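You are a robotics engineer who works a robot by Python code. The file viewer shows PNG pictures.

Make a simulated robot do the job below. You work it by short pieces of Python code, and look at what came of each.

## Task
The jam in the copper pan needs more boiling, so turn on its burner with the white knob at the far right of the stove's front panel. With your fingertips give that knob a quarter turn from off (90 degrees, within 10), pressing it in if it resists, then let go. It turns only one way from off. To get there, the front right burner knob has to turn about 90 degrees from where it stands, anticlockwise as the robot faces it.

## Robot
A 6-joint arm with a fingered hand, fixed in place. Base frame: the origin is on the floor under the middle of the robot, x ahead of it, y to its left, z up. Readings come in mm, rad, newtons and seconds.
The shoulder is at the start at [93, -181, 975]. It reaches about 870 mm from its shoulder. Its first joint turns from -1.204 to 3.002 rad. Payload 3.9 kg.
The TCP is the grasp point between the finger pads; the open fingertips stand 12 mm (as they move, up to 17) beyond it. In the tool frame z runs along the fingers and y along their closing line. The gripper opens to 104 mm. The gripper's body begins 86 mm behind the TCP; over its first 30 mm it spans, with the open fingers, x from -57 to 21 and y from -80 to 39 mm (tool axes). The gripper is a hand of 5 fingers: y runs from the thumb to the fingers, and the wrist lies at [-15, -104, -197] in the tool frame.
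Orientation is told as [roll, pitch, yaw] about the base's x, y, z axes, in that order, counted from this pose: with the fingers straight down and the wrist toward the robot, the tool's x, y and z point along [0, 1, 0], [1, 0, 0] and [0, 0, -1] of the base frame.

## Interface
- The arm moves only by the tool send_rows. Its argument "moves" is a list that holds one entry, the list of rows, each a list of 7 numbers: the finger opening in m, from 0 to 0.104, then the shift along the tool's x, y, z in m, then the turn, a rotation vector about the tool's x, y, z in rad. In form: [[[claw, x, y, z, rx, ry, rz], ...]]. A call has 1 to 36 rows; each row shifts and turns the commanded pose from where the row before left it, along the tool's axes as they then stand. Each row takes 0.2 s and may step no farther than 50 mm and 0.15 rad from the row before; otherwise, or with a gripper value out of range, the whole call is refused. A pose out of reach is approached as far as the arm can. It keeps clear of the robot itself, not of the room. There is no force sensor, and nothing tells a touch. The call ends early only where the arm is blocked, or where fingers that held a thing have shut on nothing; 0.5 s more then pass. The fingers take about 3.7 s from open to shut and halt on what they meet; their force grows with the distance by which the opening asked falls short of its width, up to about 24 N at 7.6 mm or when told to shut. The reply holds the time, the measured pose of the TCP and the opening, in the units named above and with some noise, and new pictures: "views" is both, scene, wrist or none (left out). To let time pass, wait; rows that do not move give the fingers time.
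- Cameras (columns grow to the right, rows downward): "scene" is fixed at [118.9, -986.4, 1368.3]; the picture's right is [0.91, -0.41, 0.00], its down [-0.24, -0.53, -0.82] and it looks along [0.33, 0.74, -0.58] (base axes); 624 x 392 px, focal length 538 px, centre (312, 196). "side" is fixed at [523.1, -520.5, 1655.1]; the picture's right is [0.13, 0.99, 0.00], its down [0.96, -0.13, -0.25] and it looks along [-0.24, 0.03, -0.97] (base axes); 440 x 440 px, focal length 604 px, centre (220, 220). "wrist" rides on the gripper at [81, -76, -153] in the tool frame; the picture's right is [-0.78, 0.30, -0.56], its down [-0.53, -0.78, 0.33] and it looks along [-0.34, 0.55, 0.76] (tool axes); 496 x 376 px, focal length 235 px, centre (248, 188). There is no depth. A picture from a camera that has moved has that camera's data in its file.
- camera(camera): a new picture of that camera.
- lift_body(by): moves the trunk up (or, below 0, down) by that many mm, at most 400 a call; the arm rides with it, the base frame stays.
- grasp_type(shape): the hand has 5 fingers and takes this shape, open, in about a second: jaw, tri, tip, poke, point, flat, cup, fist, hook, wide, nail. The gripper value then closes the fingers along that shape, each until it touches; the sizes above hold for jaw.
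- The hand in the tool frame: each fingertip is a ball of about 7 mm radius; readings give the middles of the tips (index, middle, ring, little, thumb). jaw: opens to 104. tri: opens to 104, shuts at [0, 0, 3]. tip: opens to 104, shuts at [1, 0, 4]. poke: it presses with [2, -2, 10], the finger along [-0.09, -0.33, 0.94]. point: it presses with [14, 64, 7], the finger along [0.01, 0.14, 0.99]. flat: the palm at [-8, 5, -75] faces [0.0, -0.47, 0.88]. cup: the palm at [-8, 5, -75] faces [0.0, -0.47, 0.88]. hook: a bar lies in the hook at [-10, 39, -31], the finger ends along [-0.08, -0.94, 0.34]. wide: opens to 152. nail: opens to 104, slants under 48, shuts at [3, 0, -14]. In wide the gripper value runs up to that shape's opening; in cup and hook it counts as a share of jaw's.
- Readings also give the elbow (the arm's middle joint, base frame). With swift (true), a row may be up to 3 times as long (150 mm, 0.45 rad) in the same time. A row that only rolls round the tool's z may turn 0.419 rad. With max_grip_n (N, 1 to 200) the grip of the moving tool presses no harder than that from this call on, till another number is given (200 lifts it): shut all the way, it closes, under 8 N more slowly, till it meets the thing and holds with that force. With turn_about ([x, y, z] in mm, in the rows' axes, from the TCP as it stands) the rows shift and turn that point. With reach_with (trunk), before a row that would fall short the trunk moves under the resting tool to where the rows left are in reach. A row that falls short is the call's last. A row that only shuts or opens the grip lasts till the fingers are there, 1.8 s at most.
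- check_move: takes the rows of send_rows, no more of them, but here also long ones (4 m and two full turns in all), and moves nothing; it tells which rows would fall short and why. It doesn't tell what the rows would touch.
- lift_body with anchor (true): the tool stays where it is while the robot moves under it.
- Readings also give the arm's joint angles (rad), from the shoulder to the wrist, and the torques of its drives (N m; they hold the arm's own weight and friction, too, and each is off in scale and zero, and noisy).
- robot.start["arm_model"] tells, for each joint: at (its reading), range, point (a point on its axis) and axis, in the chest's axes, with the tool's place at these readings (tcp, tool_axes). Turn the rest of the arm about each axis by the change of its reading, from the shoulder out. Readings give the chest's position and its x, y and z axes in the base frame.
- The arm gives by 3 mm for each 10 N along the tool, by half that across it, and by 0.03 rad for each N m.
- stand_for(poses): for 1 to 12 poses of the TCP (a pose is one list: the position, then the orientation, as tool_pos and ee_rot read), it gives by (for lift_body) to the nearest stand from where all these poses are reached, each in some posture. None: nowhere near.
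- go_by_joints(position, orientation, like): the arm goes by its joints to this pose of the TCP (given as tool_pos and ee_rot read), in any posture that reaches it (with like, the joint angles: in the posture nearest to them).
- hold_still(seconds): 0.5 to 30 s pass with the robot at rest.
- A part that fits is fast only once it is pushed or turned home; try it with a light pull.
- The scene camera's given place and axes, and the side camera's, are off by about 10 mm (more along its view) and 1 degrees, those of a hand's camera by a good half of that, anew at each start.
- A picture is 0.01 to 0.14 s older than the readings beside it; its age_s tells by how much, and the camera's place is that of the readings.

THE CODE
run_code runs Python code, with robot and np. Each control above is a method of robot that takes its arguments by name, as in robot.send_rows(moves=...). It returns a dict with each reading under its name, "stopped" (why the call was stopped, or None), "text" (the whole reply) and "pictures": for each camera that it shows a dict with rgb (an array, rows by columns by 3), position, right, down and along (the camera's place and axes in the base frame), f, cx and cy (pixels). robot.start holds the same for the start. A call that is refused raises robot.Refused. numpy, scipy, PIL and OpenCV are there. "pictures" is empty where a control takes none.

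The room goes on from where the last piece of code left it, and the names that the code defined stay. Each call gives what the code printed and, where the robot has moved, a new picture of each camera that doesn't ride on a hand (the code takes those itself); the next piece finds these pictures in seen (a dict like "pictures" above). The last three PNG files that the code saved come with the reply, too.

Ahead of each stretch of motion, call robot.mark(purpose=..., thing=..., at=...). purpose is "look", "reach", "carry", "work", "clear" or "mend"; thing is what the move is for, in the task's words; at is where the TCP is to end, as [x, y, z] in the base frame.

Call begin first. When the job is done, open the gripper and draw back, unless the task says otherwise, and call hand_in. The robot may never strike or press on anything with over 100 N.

Request:
begin()

```text
The code runs in /workdir/runs/start0.
t: 0.0
tool_pos: [283.2, -340.3, 1066.2]
ee_rot: [0.001, 0.0, 0.002]
opening: 103.6
shape: jaw
fingertips: [[6.9, 58.5, 2.9], [-10.8, 58.8, 4.0], [-27.8, 59.2, -0.3], [-42.9, 56.9, -19.6], [0.4, -59.0, 2.8]]
joint angles: [1.452, 2.065, 0.0, 2.36, 2.246, -1.602, 0.674]
joint torques: [-0.99, 4.74, 0.06, -5.12, -1.14, 0.66, -0.01]
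elbow: [-34.8, -472.6, 1071.8]
trunk travel left (down, up): [-104.0, 353.0]
chest position: [56.6, -2.9, 987.0]
chest axes: [[0.948, 0.0013, -0.3181], [-0.0002, 1.0, 0.0035], [0.3181, -0.0033, 0.948]]
at 0 s; pictures: scene, side
```

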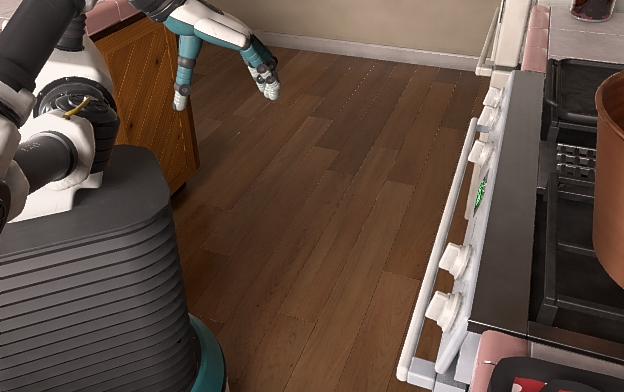

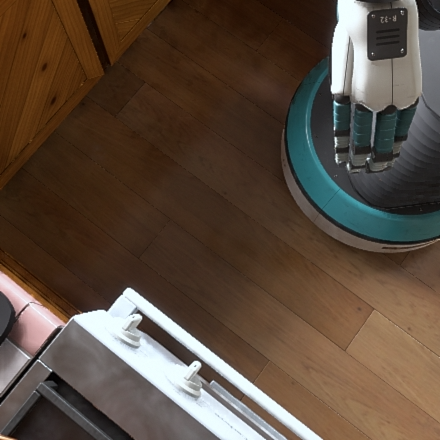

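```python
from PIL import Image
import json
s=robot.start
for k,v in s.items():
    if k not in('pictures','text'): print(k,v)
P={}
for c in ['scene','side','wrist']:
    r=robot.camera(camera=c)
    p=r['pictures'][c]; P[c]=p
    print(c,{k:v for k,v in p.items() if k!='rgb'})
def crop(p,box,sc,name):
    im=Image.fromarray(np.asarray(p['rgb'] if isinstance(p,dict) else p).astype(np.uint8)).crop(box)
    im=im.resize((im.width*sc,im.height*sc),Image.BICUBIC); im.save(name)
crop(P['scene'],(390,220,510,392),6,'a.png')
crop(P['side'],(80,270,240,420),6,'b.png')
crop(P['wrist'],(0,0,496,376),2,'c.png')
```

```text
stopped None
t 0.0
tool_pos [283.2, -340.3, 1066.2]
ee_rot [0.001, 0.0, 0.002]
opening 103.6
shape jaw
fingertips [[6.9, 58.5, 2.9], [-10.8, 58.8, 4.0], [-27.8, 59.2, -0.3], [-42.9, 56.9, -19.6], [0.4, -59.0, 2.8]]
joint angles [1.452, 2.065, 0.0, 2.36, 2.246, -1.602, 0.674]
joint torques [-0.99, 4.74, 0.06, -5.12, -1.14, 0.66, -0.01]
elbow [-34.8, -472.6, 1071.8]
trunk travel left (down, up) [-104.0, 353.0]
chest position [56.6, -2.9, 987.0]
chest axes [[0.948, 0.0013, -0.3181], [-0.0002, 1.0, 0.0035], [0.3181, -0.0033, 0.948]]
arm_model {'at': [1.45211, 2.06438, 0.0, 2.35969, 2.24554, -1.60151, 0.67317], 'range': [[-1.15192, 2.96706], [-0.40143, 2.56563], [0.0, 0.0], [0.03491, 2.51327], [-2.86234, 2.86234], [-2.00713, 2.00713], [-3.00197, 3.00197]], 'point': [[38.6, -108.1, 1.2], [38.5, -177.8, 1.4], [-8.3, -265.2, 7.2], [-114.0, -469.0, 50.4], [-81.0, -426.6, 136.6], [26.7, -345.6, 304.2], [72.1, -345.8, 273.1]], 'axis': [[-0.0011, -1.0, 0.0034], [-0.1175, -0.0032, -0.9931], [0.0, 0.0, 0.0], [-0.874, 0.4751, 0.1019], [0.4174, 0.6267, 0.6581], [0.3516, -0.7792, 0.5189], [0.8247, -0.0044, -0.5655]], 'slides': [False, False, False, False, False, False, False], 'tcp':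 [188.5, -331.7, 150.4], 'tool_axes': [[0.0011, 1.0, -0.0061], [0.948, 0.0008, 0.3183], [0.3183, -0.0061, -0.948]]}
scene {'position': array([ 118.9, -986.4, 1368.3]), 'right': array([ 0.9134, -0.4072,  0.    ]), 'down': array([-0.2358, -0.5289, -0.8153]), 'along': array([ 0.3319,  0.7446, -0.5791]), 'f': 538.5, 'cx': 312.0, 'cy': 196.0, 'age_s': 0.054}
side {'position': array([ 523.1, -520.5, 1655.1]), 'right': array([0.1312, 0.9914, 0.    ]), 'down': array([ 0.9606, -0.1271, -0.2471]), 'along': array([-0.2449,  0.0324, -0.969 ]), 'f': 604.4, 'cx': 220.0, 'cy': 220.0, 'age_s': 0.091}
wrist {'position': array([ 206.8, -257.8, 1219.9]), 'right': array([ 0.2976, -0.7764,  0.5555]), 'down': array([-0.7763, -0.5355, -0.3325]), 'along': array([ 0.5556, -0.3323, -0.7621]), 'f': 235.1, 'cx': 248.0, 'cy': 188.0, 'age_s': 0.038}
at 0 s; pictures: a.png, b.png, c.png
```

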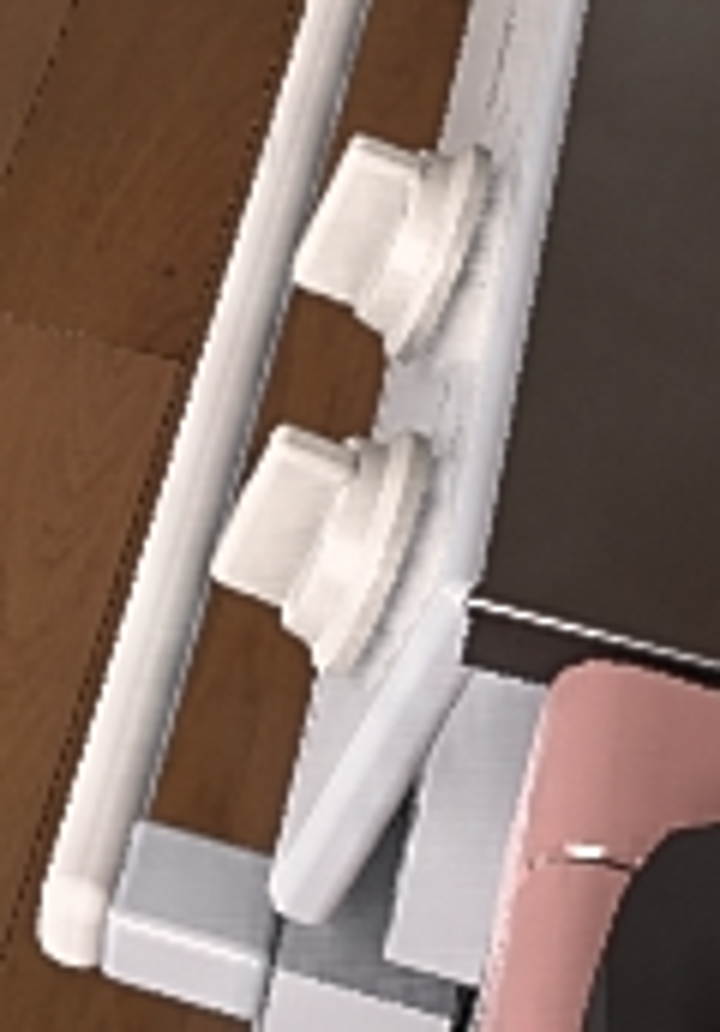

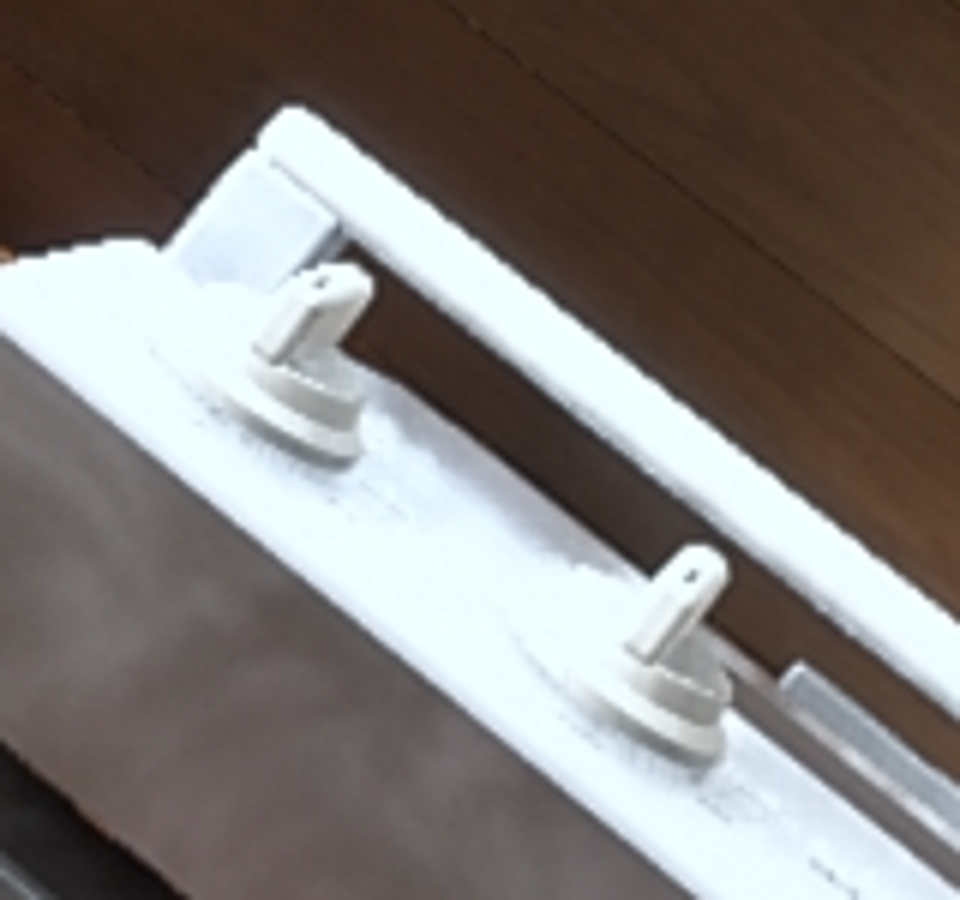

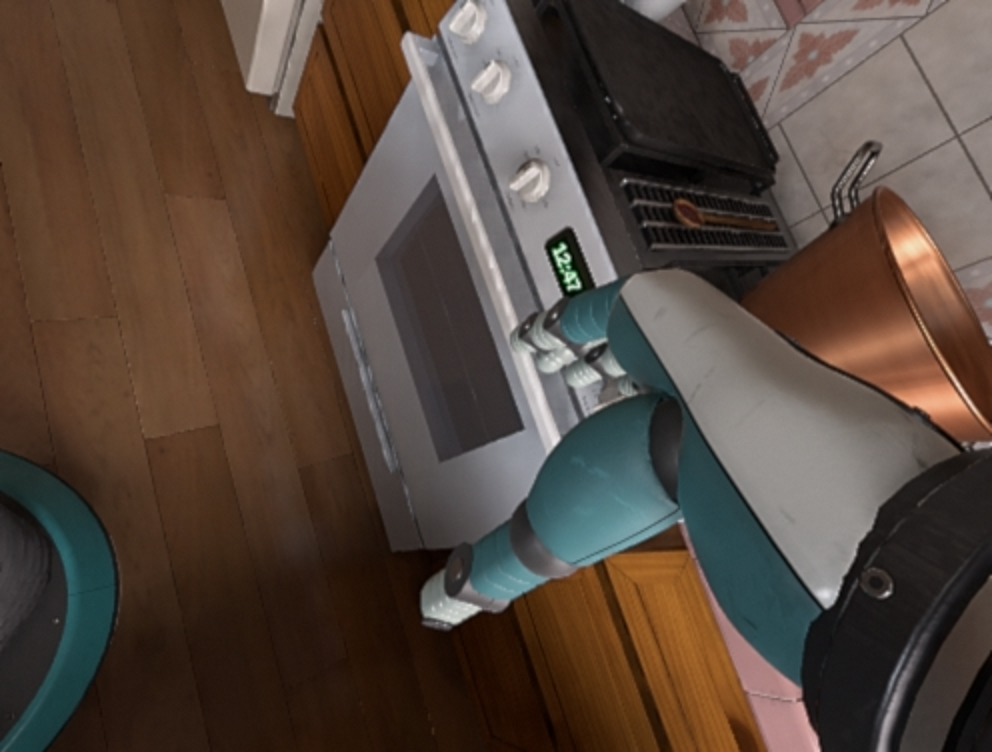

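```python
def avg(c,n=8):
    L=[]
    for i in range(n):
        p=robot.camera(camera=c)['pictures'][c]; L.append(p['rgb'].astype(float))
    p=dict(p); p['rgb']=np.mean(L,0); return p
A={c:avg(c) for c in ['scene','side','wrist']}
from PIL import ImageDraw
def crop(p,box,sc,name,gamma=1.0,pts=None,lines=None,grid=10):
    a=np.asarray(p['rgb'] if isinstance(p,dict) else p).astype(float)
    a=255*(a/255)**gamma
    im=Image.fromarray(a.clip(0,255).astype(np.uint8)).crop(box)
    im=im.resize((im.width*sc,im.height*sc),Image.LANCZOS)
    d=ImageDraw.Draw(im)
    T=lambda q:((q[0]+.5-box[0])*sc,(q[1]+.5-box[1])*sc)
    if grid:
        for x in range(-(-box[0]//grid)*grid,box[2],grid):
            X=T((x,0))[0]; d.line([(X,0),(X,8)],fill=(255,255,0)); d.text((X+2,8),str(x),fill=(255,255,0))
        for y in range(-(-box[1]//grid)*grid,box[3],grid):
            Y=T((0,y))[1]; d.line([(0,Y),(8,Y)],fill=(255,255,0)); d.text((10,Y-4),str(y),fill=(255,255,0))
    for q in (pts if pts is not None else []):
        X,Y=T(q); d.ellipse([X-2,Y-2,X+2,Y+2],fill=(255,0,0))
    for l in (lines or []):
        d.line([T(q) for q in l],fill=(0,160,255))
    im.save(name)
crop(A['scene'],(410,230,490,345),9,'a.png',1.6)
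crop(A['side'],(95,280,215,410),8,'b.png',2.5)
crop(A['wrist'],(190,0,340,130),7,'c.png',1.0)
print(robot.camera(camera='side')['text'])
```

```text
taken
at 0 s; pictures: a.png, b.png, c.png
```

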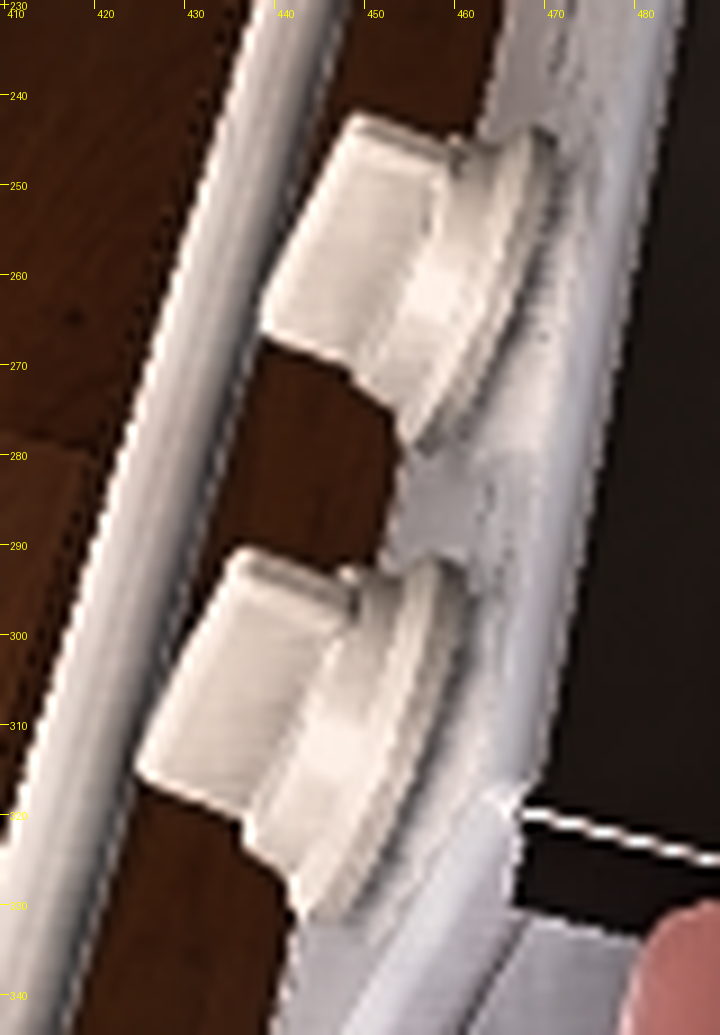

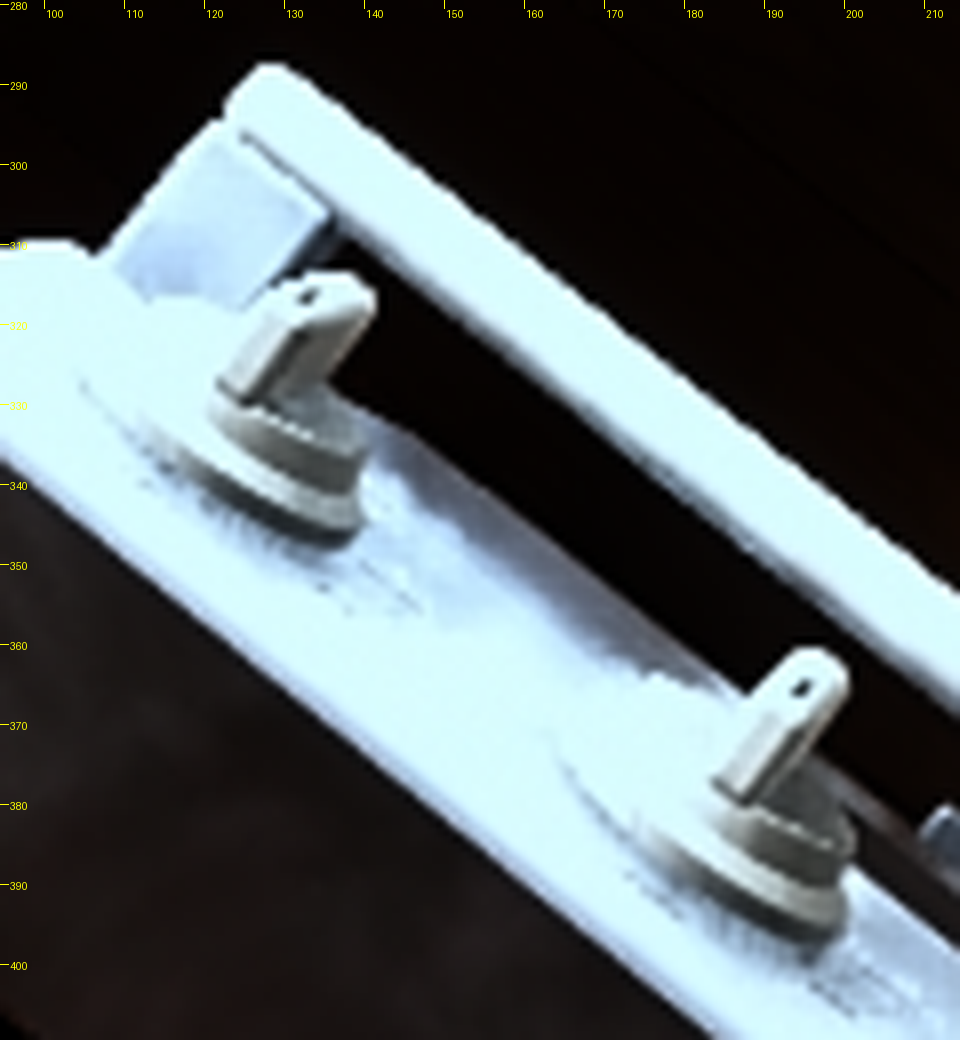

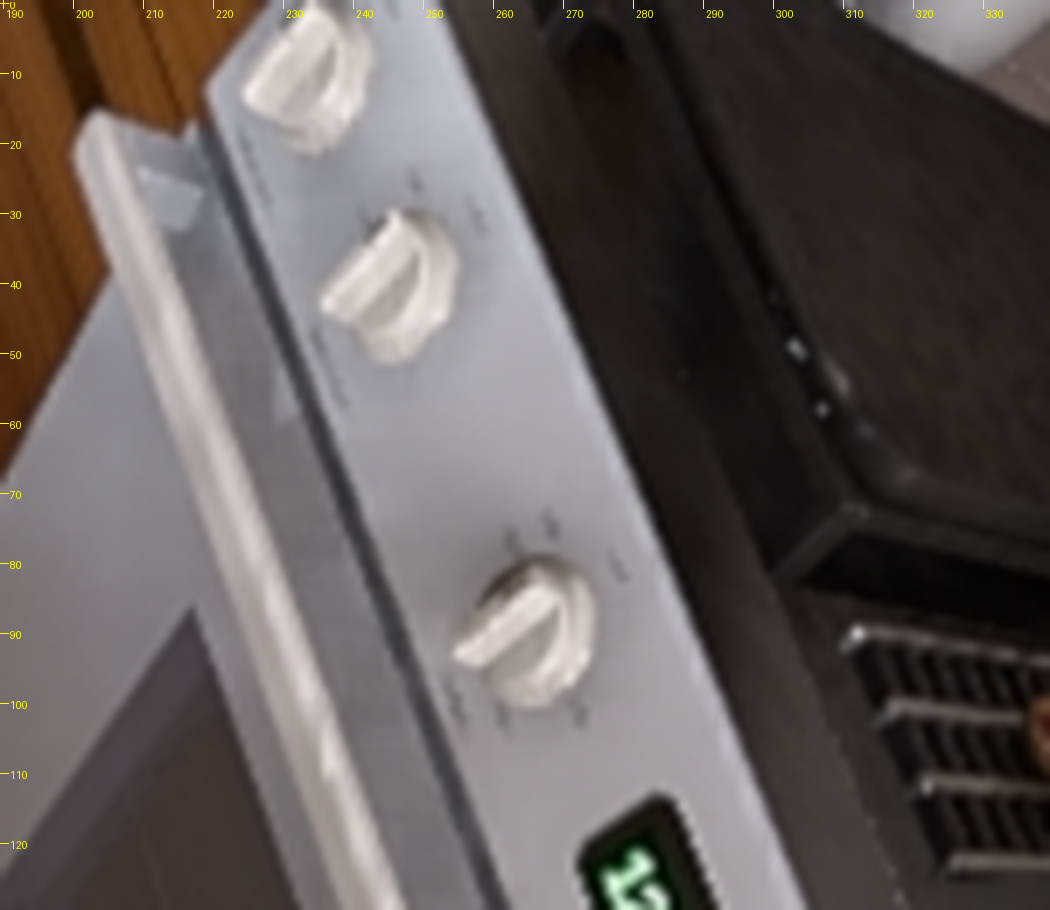

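```python
from scipy.spatial.transform import Rotation as Rot
def ray(p,q):
    d=np.array(p['along'])+np.array(p['right'])*(q[0]+.5-p['cx'])/p['f']+np.array(p['down'])*(q[1]+.5-p['cy'])/p['f']
    return np.array(p['position'],float),d/np.linalg.norm(d)
def proj(p,X):
    v=np.array(X,float)-np.array(p['position']); z=v@p['along']
    return np.stack([p['cx']-.5+p['f']*(v@p['right'])/z,p['cy']-.5+p['f']*(v@p['down'])/z],-1)
def tri(obs):
    M=np.zeros((3,3));b=np.zeros(3)
    for p,q in obs:
        o,d=ray(p,q);W=np.eye(3)-np.outer(d,d);M+=W;b+=W@o
    X=np.linalg.solve(M,b);return X,[np.round(proj(p,X)-q,1) for p,q in obs]
np.set_printoptions(precision=3,suppress=True,linewidth=160)
R0=np.array([[0,1,0],[1,0,0],[0,0,-1.]]).T
def Rof(e): return Rot.from_euler('xyz',e).as_matrix()@R0
def eof(R): return Rot.from_matrix(R@R0.T).as_euler('xyz')
pts={'k1 top outer':((436.5,291.3),(132,317.5)),'k1 top inner':((448.5,296),(123.3,328.8)),'k1 bot outer':((425,314),(138,315)),
'k2 top outer':((449,243),(194,366.5)),'k2 top inner':((460,247),(185.8,378.3)),'k2 bot outer':((438.5,265),(197.5,361.5)),
'handle end':((401,378),(126,290))}
for k,(a,b) in pts.items(): print(k,tri([(A['scene'],a),(A['side'],b)]))
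Rs=Rof(s['ee_rot']);ps=np.array(s['tool_pos'])
tips=np.array(s['fingertips'])@Rs.T+ps
crop(A['scene'],(150,30,300,125),7,'a.png',pts=proj(A['scene'],tips))
crop(A['side'],(310,90,430,200),8,'b.png',pts=proj(A['side'],tips))
crop(A['wrist'],(190,130,350,330),5,'c.png',pts=proj(A['wrist'],tips))
```

```text
k1 top outer (array([ 444.042, -621.669,  895.909]), [array([-2.6, -0.5]), array([-1.5,  2.1])])
k1 top inner (array([ 455.269, -633.187,  893.585]), [array([-1.5, -0.3]), array([-0.9,  1.2])])
k1 bot outer (array([ 436.813, -618.206,  855.386]), [array([-1.7, -0.3]), array([-1. ,  1.4])])
k2 top outer (array([ 512.838, -552.248,  894.53 ]), [array([-2.2, -0.4]), array([-1.4,  2.1])])
k2 top inner (array([ 524.579, -563.281,  891.697]), [array([-1.4, -0.2]), array([-0.9,  1.3])])
k2 bot outer (array([ 506.103, -548.217,  853.366]), [array([-1.7, -0.3]), array([-1. ,  1.6])])
handle end (array([ 392.436, -642.235,  781.87 ]), [array([-3.5, -0.9]), array([-1.8,  2.6])])
at 0 s; pictures: a.png, b.png, c.png
```

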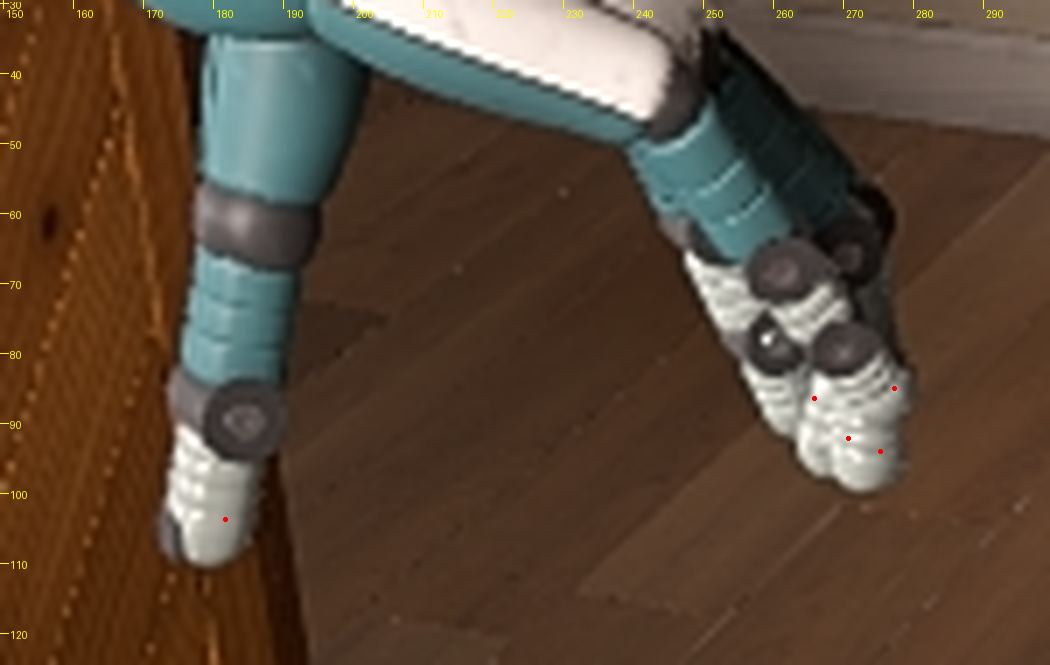

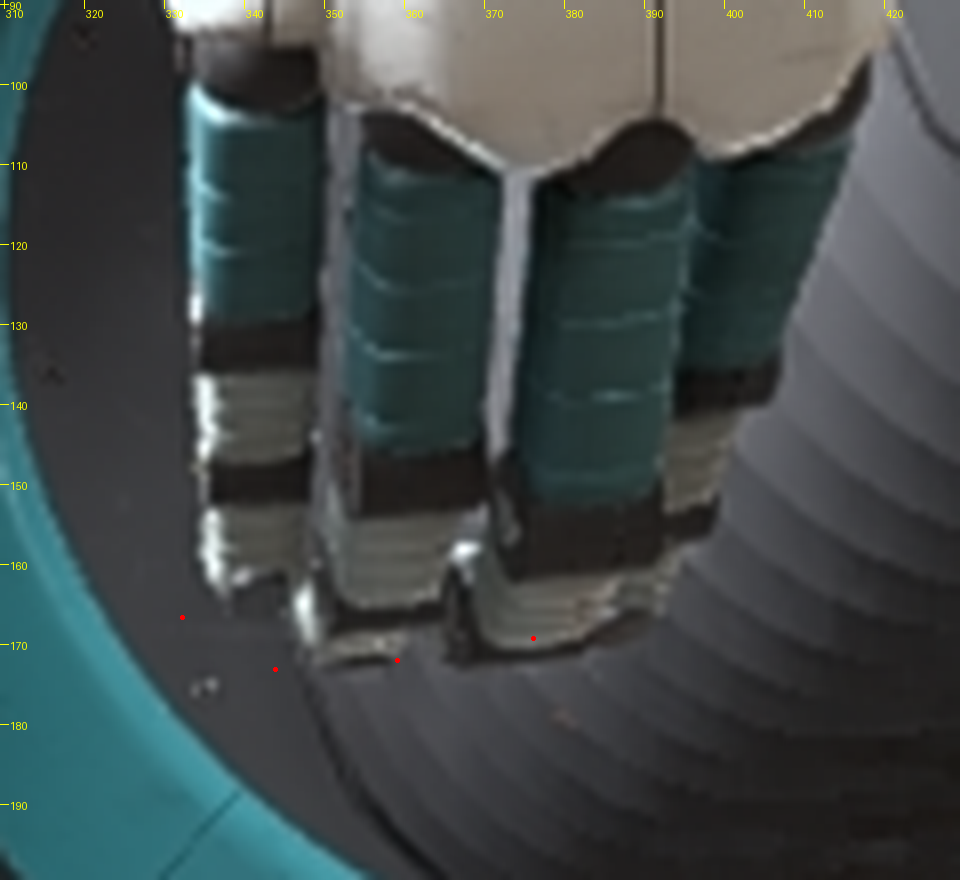

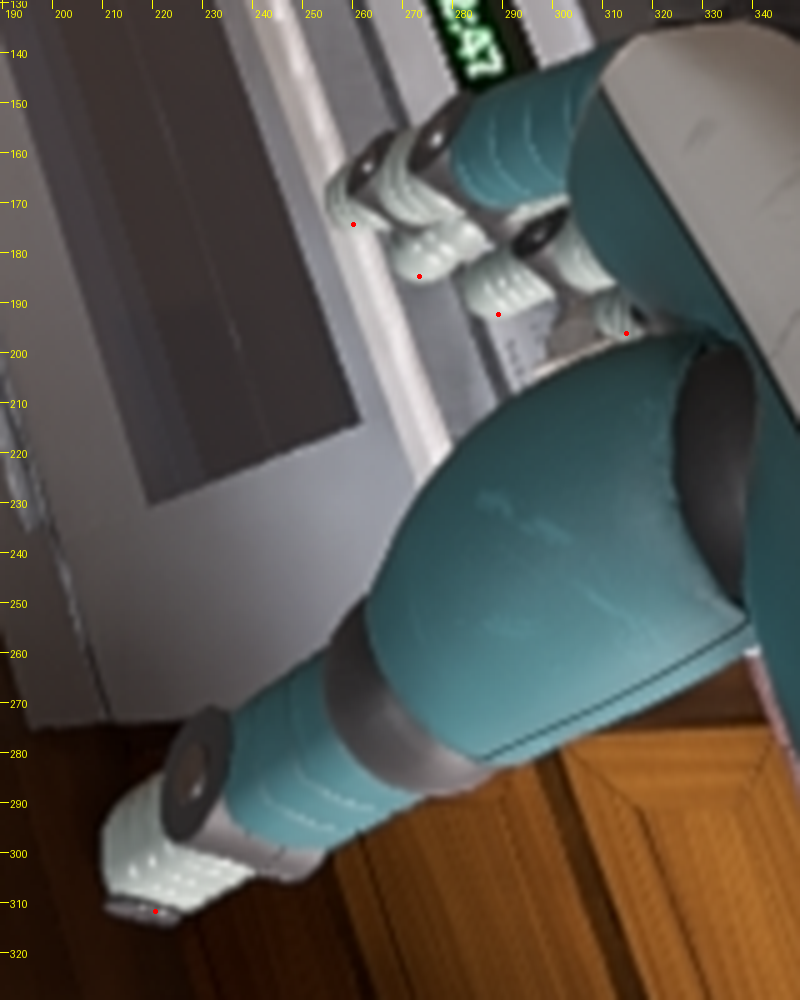

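```python
from scipy.optimize import least_squares
am=s['arm_model']
def fk(q,st=s):
    C=np.array(st['chest axes']).T;c=np.array(st['chest position'])
    R=np.eye(3);t=np.zeros(3);pts=[]
    for i in range(7):
        a=np.array(am['axis'][i]);p=np.array(am['point'][i])
        pts.append(C@(R@p+t)+c)
        if np.linalg.norm(a)<.5: continue
        Ri=Rot.from_rotvec(a/np.linalg.norm(a)*(q[i]-am['at'][i])).as_matrix()
        t=t+R@(p-Ri@p);R=R@Ri
    return C@(R@np.array(am['tcp'])+t)+c, C@R@np.array(am['tool_axes']).T, np.array(pts)
print(fk(am['at']))
idx=[0,1,3,4,5,6]
def ik(p,R,q0,st=s):
    def f(x):
        q=np.zeros(7);q[idx]=x;P_,R_,_=fk(q,st)
        return np.r_[P_-p,200*Rot.from_matrix(R_@R.T).as_rotvec()]
    r=least_squares(f,np.array(q0)[idx]);q=np.zeros(7);q[idx]=r.x;return q,np.linalg.norm(r.fun)
def kframe(yaw,tilt):
    h=np.array([np.cos(yaw),np.sin(yaw),0]);z=h*np.cos(tilt)-np.array([0,0,1])*np.sin(tilt)
    y=np.cross(h,[0,0,1.]);x=np.cross(y,z);return np.c_[x,y,z]
RK=kframe(np.radians(-44.8),np.radians(12));print(RK)
K=np.array([444,-623.5,874.5])
for name,Rg in [('A',RK),('B',RK@Rot.from_rotvec([0,0,np.pi]).as_matrix())]:
    pre=K-60*RK[:,2]
    rv=Rot.from_matrix(Rs.T@Rg).as_rotvec();print(name,np.linalg.norm(rv))
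    q=np.array(am['at'])
    for u in np.linspace(0,1,11):
        q,e=ik(ps+(pre-ps)*u,Rs@Rot.from_rotvec(rv*u).as_matrix(),q);print(round(u,1),q,round(e,1),fk(q)[2][3].round(),fk(q)[2][5].round())
    for a in np.linspace(0,-100,6):
        q,e=ik(K,Rg@Rot.from_rotvec([0,0,np.radians(a)]).as_matrix(),q);print(a,q,round(e,1),fk(q)[2][3].round(),fk(q)[2][5].round())
for q in [(100,75),(0,188),(165,5)]:
    o,d=ray(A['side'],q);print(o+d*(100-o[2])/d[2])
```

```text
(array([ 283.207, -334.851, 1068.456]), array([[-0.001,  1.   ,  0.   ],
       [ 1.   ,  0.001, -0.003],
       [-0.003,  0.   , -1.   ]]), array([[  93.596, -110.954,  975.481],
       [  93.579, -180.655,  975.458],
       [  51.075, -268.135,  995.538],
       [ -35.346, -472.215, 1069.401],
       [  23.35 , -430.056, 1140.77 ],
       [ 178.747, -349.469, 1265.679],
       [ 211.893, -349.507, 1221.753]]))
[[ 0.148 -0.705  0.694]
 [-0.147 -0.71  -0.689]
 [ 0.978  0.    -0.208]]
A 2.5362806550461916
0.0 [ 1.565  1.844  0.     2.362  2.182 -1.807  0.782] 0.0 [  19. -499. 1033.] [ 179. -356. 1263.]
0.1 [ 1.588  1.745  0.     2.427  2.009 -1.914  1.021] 31.8 [  48. -507. 1021.] [ 180. -341. 1256.]
0.2 [ 1.553  1.69   0.     2.512  1.828 -1.996  1.26 ] 60.5 [  67. -509. 1017.] [ 186. -320. 1240.]
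0.3 [ 1.471  1.585  0.     2.625  1.595 -2.149  1.537] 84.2 [ 102. -512. 1005.] [ 200. -293. 1212.]
0.4 [ 1.371  0.698  0.     2.756 -0.023 -2.758  0.674] 78.8 [ 328. -393.  875.] [ 185. -267. 1119.]
0.5 [ 1.002  0.79   0.     2.792 -0.187 -2.504  1.028] 82.3 [ 263. -416.  813.] [ 207. -261. 1075.]
0.6 [ 0.636  0.885  0.     2.732 -0.355 -2.285  1.465] 82.6 [ 187. -437.  785.] [ 241. -261. 1033.]
0.7 [ 0.347  1.007  0.     2.603 -0.442 -2.171  1.974] 77.1 [ 128. -460.  799.] [ 281. -272.  988.]
0.8 [ 0.168  1.115  0.     2.453 -0.439 -2.133  2.441] 64.3 [ 101. -478.  827.] [ 317. -294.  947.]
0.9 [ 0.088  1.183  0.     2.315 -0.369 -2.118  2.81 ] 45.7 [  93. -487.  847.] [ 345. -324.  919.]
1.0 [ 0.071  1.223  0.     2.201 -0.255 -2.102  3.103] 23.9 [  94. -492.  859.] [ 368. -355.  905.]
0.0 [ 0.074  1.285  0.     2.023 -0.164 -1.894  3.174] 11.8 [ 100. -498.  878.] [ 394. -405.  896.]
-20.0 [-0.059  1.316  0.     1.973 -0.366 -1.838  2.992] 13.5 [  90. -501.  887.] [ 383. -408.  860.]
-40.0 [-0.181  1.355  0.     1.903 -0.551 -1.783  2.834] 20.5 [  85. -504.  899.] [ 371. -416.  825.]
-60.0 [-0.288  1.396  0.     1.818 -0.721 -1.729  2.69 ] 32.1 [  85. -507.  911.] [ 358. -431.  794.]
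-80.0 [-0.378  1.435  0.     1.721 -0.878 -1.673  2.554] 47.4 [  88. -509.  922.] [ 345. -452.  767.]
-100.0 [-0.451  1.471  0.     1.614 -1.027 -1.611  2.428] 65.6 [  92. -510.  931.] [ 333. -477.  746.]
B 1.541246457889485
0.0 [ 1.565  1.844  0.     2.362  2.182 -1.807  0.782] 0.0 [  19. -499. 1033.] [ 179. -356. 1263.]
0.1 [ 1.547  1.753  0.     2.401  2.049 -1.89   0.692] 16.9 [  47. -506. 1024.] [ 193. -348. 1255.]
0.2 [ 1.482  1.713  0.     2.433  1.917 -1.918  0.576] 35.9 [  63. -508. 1021.] [ 210. -340. 1245.]
0.3 [ 1.403  1.659  0.     2.458  1.771 -1.951  0.463] 56.1 [  82. -510. 1015.] [ 230. -334. 1233.]
0.4 [ 1.309  1.583  0.     2.475  1.597 -1.997  0.346] 76.8 [ 107. -512. 1003.] [ 253. -330. 1217.]
0.5 [ 1.199  1.458  0.     2.495  1.355 -2.077  0.213] 97.0 [ 141. -510.  974.] [ 278. -325. 1192.]
0.6 [ 1.088  0.74   0.     2.653  0.228 -2.487 -0.526] 110.0 [ 284. -404.  820.] [ 260. -282. 1106.]
0.7 [ 0.846  0.842  0.     2.639  0.166 -2.243 -0.505] 126.5 [ 230. -428.  799.] [ 282. -284. 1071.]
0.8 [ 0.607  0.943  0.     2.578  0.071 -1.989 -0.46 ] 142.9 [ 177. -449.  797.] [ 307. -292. 1033.]
0.9 [ 0.362  1.052  0.     2.467 -0.066 -1.717 -0.357] 157.8 [ 130. -468.  813.] [ 333. -307.  984.]
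1.0 [ 0.045  1.189  0.     2.27  -0.353 -1.397 -0.062] 168.5 [  88. -488.  849.] [ 351. -335.  903.]
0.0 [-0.101  1.363  0.     1.85  -0.58  -0.993  0.449] 156.5 [  93. -505.  901.] [ 385. -430.  844.]
-20.0 [ 0.606  1.639  0.     1.291  1.965 -1.18  -1.988] 142.0 [ 116. -511. 1006.] [ 376. -679. 1069.]
-40.0 [ 0.653  1.514  0.     1.717  1.292 -1.4   -1.585] 120.3 [ 128. -511.  967.] [ 419. -556. 1083.]
-60.0 [ 0.617  1.47   0.     1.838  1.115 -1.559 -1.707] 97.9 [ 132. -510.  952.] [ 425. -515. 1069.]
-80.0 [ 0.569  1.423  0.     1.926  0.948 -1.705 -1.887] 76.5 [ 134. -508.  936.] [ 427. -483. 1050.]
-100.0 [ 0.508  1.367  0.     1.993  0.755 -1.834 -2.111] 56.7 [ 135. -505.  915.] [ 426. -457. 1027.]
[-332.278 -748.195  100.   ]
[  -34.147 -1042.633   100.   ]
[-531.47  -541.479  100.   ]
at 0 s; pictures: none, as the robot has not moved
```

```python
rng=np.array(am['range'])
def lifted(h):
    st=dict(s);st['chest position']=list(np.array(s['chest position'])+[0,0,h]);return st
def sv(q,st):
    p0,R_0,_=fk(q,st);J=[]
    for i in idx:
        d=q.copy();d[i]+=1e-4;p1,R1,_=fk(d,st)
        J.append(np.r_[(p1-p0)/300,Rot.from_matrix(R1@R_0.T).as_rotvec()]/1e-4)
    return np.linalg.svd(np.array(J))[1][-1]
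def allik(p,R,st,n=25):
    out=[];rs=np.random.RandomState(0)
    for i in range(n):
        q,e=ik(p,R,rs.uniform(rng[:,0],rng[:,1]),st)
        q=(q+np.pi)%(2*np.pi)-np.pi
        if e<.5 and np.all(q>=rng[:,0]-1e-6) and np.all(q<=rng[:,1]+1e-6) and not any(np.abs(q-o).max()<.02 for o in out): out.append(q)
    return out
Rz=lambda a:Rot.from_rotvec([0,0,np.radians(a)]).as_matrix()
for name,Rg in [('A',RK),('B',RK@Rz(180))]:
    poses=[list(K-60*RK[:,2])+list(eof(Rg))]+[list(K)+list(eof(Rg@Rz(a))) for a in (0,-25,-50,-75,-100)]+[list(K-80*RK[:,2])+list(eof(Rg@Rz(-95)))]
    print(name,robot.stand_for(poses=[[float(v) for v in p] for p in poses])['text'])
    for h in (-100,100,200,300):
        st=lifted(h)
        for q in allik(K,Rg,st,15):
            print(' h',h)
            q1,e=ik(K-60*RK[:,2],Rg,q,st);print('   pre',q1,round(e,1),round(sv(q1,st),3),fk(q1,st)[2][3].round())
            for a in (0,-25,-50,-75,-100):
                q,e=ik(K,Rg@Rz(a),q,st)
                if a%50==0:print('   ',a,q,round(e,1),round(sv(q,st),3),fk(q,st)[2][3].round())
            q1,e=ik(K-100*RK[:,2],Rg@Rz(-95),q,st);print('   out',q1,round(e,1),round(sv(q1,st),3),fk(q1,st)[2][3].round())
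```

```text
A by: 200.0
 h 100
   pre [-0.265  1.25   0.     2.139 -0.264 -1.92  -2.842] 0.3 0.0 [  61. -495.  972.]
    0 [-0.502  1.697  0.     1.999  0.143 -1.783 -2.396] 0.0 0.135 [ 144. -509. 1082.]
    -50 [-0.8    1.758  0.     1.815 -0.284 -1.911 -2.912] 0.0 0.146 [ 162. -506. 1075.]
    -100 [-0.663  1.481  0.     1.556 -1.058 -1.566 -3.668] 14.3 0.0 [  85. -510. 1034.]
   out [-0.805  1.455  0.     1.856 -1.071 -1.927 -3.78 ] 34.8 0.0 [  72. -509. 1032.]
 h 200
   pre [-0.053  1.126  0.     2.046  2.799  1.837  0.07 ] 0.0 0.213 [  69. -479. 1032.]
    0 [ 0.109  1.02   0.     1.832  2.733  1.647 -0.04 ] 0.0 0.275 [  86. -463. 1000.]
    -50 [-0.024  0.889  0.     1.773  2.084  1.433 -0.585] 0.0 0.295 [  51. -438.  969.]
    -100 [-0.257  1.025  0.     1.721  1.735  1.21  -0.939] 0.0 0.229 [  24. -464. 1015.]
   out [-0.604  1.186  0.     2.067  1.837  1.631 -0.983] 0.0 0.159 [  12. -488. 1077.]
 h 200
   pre [-0.945  2.016  0.     2.052  0.374 -1.822 -1.831] 0.0 0.209 [ 239. -479. 1190.]
    0 [-0.995  2.123  0.     1.841  0.457 -1.619 -1.833] 0.0 0.271 [ 269. -462. 1190.]
    -50 [-1.298  2.195  0.     1.641  0.272 -1.945 -2.358] 0.0 0.278 [ 285. -449. 1136.]
    -100 [-1.396  2.043  0.     1.423 -0.355 -1.974 -3.163] 0.0 0.239 [ 238. -475. 1124.]
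   out [-1.343  1.918  0.     1.755 -0.525 -2.237 -3.269] 0.0 0.175 [ 203. -492. 1135.]
 h 200
   pre [-0.962  2.449  0.     1.819 -2.363  1.549  1.331] 0.0 0.304 [ 346. -392. 1219.]
    0 [-1.017  2.458  0.     1.587 -2.347  1.389  1.223] 0.0 0.346 [ 350. -390. 1205.]
    -50 [-1.313  2.513  0.     1.46  -2.57   1.79   0.717] 0.0 0.34 [ 359. -375. 1128.]
    -100 [-1.386  2.346  0.     1.519 -3.222  2.052 -0.084] 0.0 0.221 [ 319. -417. 1114.]
   out [-1.333  2.324  0.     1.883 -3.224  2.379 -0.058] 0.0 0.136 [ 317. -422. 1127.]
 h 300
   pre [0.019 0.751 0.    1.802 2.457 1.575 0.007] 0.0 0.34 [  50. -407. 1036.]
    0 [ 0.189  0.722  0.     1.565  2.442  1.414 -0.011] 0.0 0.354 [  90. -399. 1025.]
    -50 [ 0.153  0.587  0.     1.391  1.736  1.235 -0.389] 0.0 0.275 [  76. -364.  999.]
    -100 [ 0.046  0.633  0.     1.274  1.207  1.038 -0.662] 0.0 0.204 [  49. -377. 1011.]
   out [-0.281  0.646  0.     1.696  1.378  1.217 -0.838] 0.0 0.278 [ -32. -380. 1041.]
 h 300
   pre [ 0.044  0.489  0.     1.481 -0.97  -1.348 -2.937] 0.0 0.381 [  42. -336.  986.]
    0 [ 0.217  0.509  0.     1.232 -0.978 -1.223 -2.904] 0.0 0.333 [  93. -342.  985.]
    -50 [ 0.203  0.553  0.     0.927 -1.606 -1.196 -3.082] 0.0 0.27 [  89. -355.  992.]
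    -100 [ 0.102  0.716  0.     0.841 -2.081 -1.14  -3.371] 0.0 0.236 [  68. -398. 1025.]
   out [-0.234  0.696  0.     1.263 -1.85  -1.279 -3.564] 0.0 0.33 [ -15. -393. 1044.]
B by: 300.0
 h 300
   pre [-0.845  1.5    0.     1.819  1.798  1.043 -1.79 ] 0.0 0.054 [  84. -511. 1239.]
    0 [-0.393  1.132  0.     1.582  1.385  0.558 -1.644] 0.0 0.118 [  24. -480. 1150.]
    -50 [-0.618  1.691  0.     1.701  2.594  0.45  -2.938] 7.0 0.0 [ 143. -509. 1275.]
    -100 [-0.894  2.196  0.     1.604  3.544  0.611 -3.91 ] 0.0 0.185 [ 286. -449. 1315.]
   out [-0.612  1.836  0.     1.995  3.435  0.975 -4.119] 12.3 0.0 [ 181. -500. 1303.]
 h 300
   pre [-0.667  1.329  0.     1.391 -1.803 -0.856  1.843] 0.0 0.141 [  44. -502. 1207.]
    0 [-0.301  1.188  0.     1.184 -2.272 -0.632  2.159] 0.0 0.181 [  46. -488. 1158.]
    -50 [-0.648  1.558  0.     1.375 -1.493 -0.289  1.063] 2.3 0.0 [ 107. -512. 1249.]
    -100 [-0.882  1.824  0.     1.703  0.058 -0.711 -0.8  ] 0.0 0.178 [ 182. -501. 1277.]
   out [-0.615  1.294  0.     2.044 -0.062 -1.051 -1.24 ] 12.8 0.0 [  38. -499. 1198.]
at 0 s; pictures: scene, side
```

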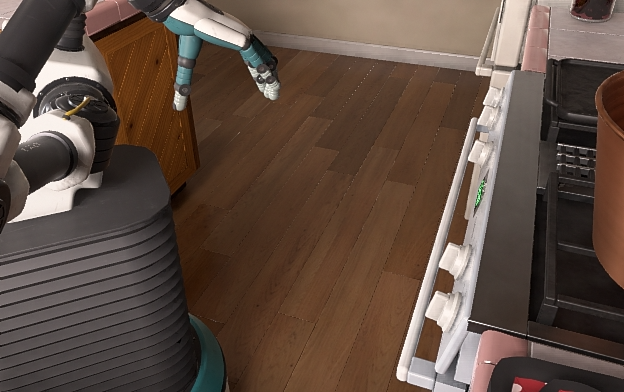

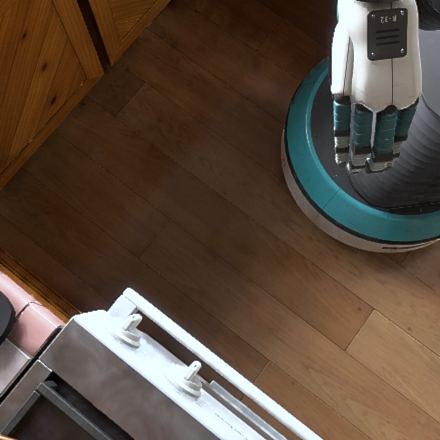

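```python
H=np.array([np.cos(np.radians(-44.8)),np.sin(np.radians(-44.8)),0]);U=np.cross([0,0,1],H)
def stv(p): d=np.array(p)-K;return np.array([d@H,d@U,d[2]]).round()
for h in (200,230,260):
    st=lifted(h)
    qg,e=ik(K,RK,[0.109,1.02,0,1.832,2.733,1.647,-0.04],st)
    q1,e=ik(K-90*RK[:,2],RK,qg,st);print(h,qg,q1,round(e,2),sv(q1,st))
    if h==230:
        q0=np.array(am['at']);pa=fk(q0,st)[0];pb=fk(q1,st)[0]
        for u in np.linspace(0,1,11):
            p,R,pp=fk(q0+(q1-q0)*u,st);d=(pb-pa)/np.linalg.norm(pb-pa)
            print(round(u,1),p.round(),'in,left,up',stv(p),'off line',np.linalg.norm(np.cross(p-pa,d)).round(),'elbow',pp[3].round(),'z',R[:,2])
# pan and the rest of the panel
print('left knob',tri([(A['scene'],(470,152)),(A['wrist'],(261,89))]))
print('2nd from left',tri([(A['scene'],(481,116)),(A['wrist'],(241,37))]))
print('1st from left',tri([(A['scene'],(486,95)),(A['wrist'],(230,8))]))
print('handle left end',tri([(A['scene'],(475,120)),(A['wrist'],(203,19))]))
crop(A['scene'],(450,70,540,220),7,'a.png',1.3)
```

```text
200 [ 0.109  1.02   0.     1.832  2.733  1.647 -0.04 ] [-0.123  1.17   0.     2.145  2.822  1.928  0.124] 0.0 0.18717490036828907
230 [ 0.127  0.92   0.     1.765  2.638  1.58  -0.048] [-0.108  1.025  0.     2.088  2.685  1.849  0.059] 0.0 0.2264296016125618
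0.0 [ 283. -335. 1298.] in,left,up [-317.   92.  424.] off line 0.0 elbow [ -35. -472. 1299.] z [ 0.    -0.003 -1.   ]
0.1 [ 350. -271. 1300.] in,left,up [-315.  184.  425.] off line 91.0 elbow [   7. -487. 1301.] z [ 0.074  0.26  -0.963]
0.2 [ 403. -217. 1312.] in,left,up [-316.  260.  438.] off line 163.0 elbow [  46. -498. 1291.] z [ 0.111  0.55  -0.828]
0.3 [ 452. -187. 1332.] in,left,up [-302.  315.  458.] off line 217.0 elbow [  80. -506. 1271.] z [ 0.15   0.795 -0.588]
0.4 [ 502. -192. 1348.] in,left,up [-263.  347.  473.] off line 257.0 elbow [ 107. -511. 1242.] z [ 0.236  0.932 -0.275]
0.5 [ 553. -233. 1342.] in,left,up [-198.  354.  468.] off line 290.0 elbow [ 125. -512. 1208.] z [0.395 0.918 0.042]
0.6 [ 595. -302. 1302.] in,left,up [-120.  334.  427.] off line 310.0 elbow [ 131. -509. 1169.] z [0.612 0.741 0.276]
0.7 [ 611. -386. 1222.] in,left,up [-49. 286. 348.] off line 302.0 elbow [ 126. -503. 1130.] z [0.83  0.427 0.359]
0.8 [ 585. -468. 1113.] in,left,up [-10. 209. 239.] off line 249.0 elbow [ 110. -493. 1093.] z [0.962 0.033 0.27 ]
0.9 [ 507. -531.  994.] in,left,up [-21. 110. 120.] off line 146.0 elbow [  84. -480. 1061.] z [ 0.93  -0.365  0.05 ]
1.0 [ 382. -561.  893.] in,left,up [-88.  -0.  19.] off line 0.0 elbow [  49. -464. 1037.] z [ 0.694 -0.689 -0.208]
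260 [ 0.15   0.83   0.     1.687  2.551  1.51  -0.042] [-0.089  0.899  0.     2.019  2.571  1.763  0.024] 0.0 0.26784426286066176
left knob (array([ 716.271, -345.26 ,  879.345]), [array([ 1.3, -2.2]), array([-1. ,  1.7])])
2nd from left (array([ 824.228, -239.546,  880.108]), [array([ 1.2, -2.5]), array([-1.1,  2.1])])
1st from left (array([ 884.044, -177.297,  885.849]), [array([ 0.6, -1.4]), array([-0.6,  1.3])])
handle left end (array([ 916.225, -124.508,  794.356]), [array([ 0.5, -1. ]), array([-0.4,  0.9])])
at 0 s; pictures: a.png
```

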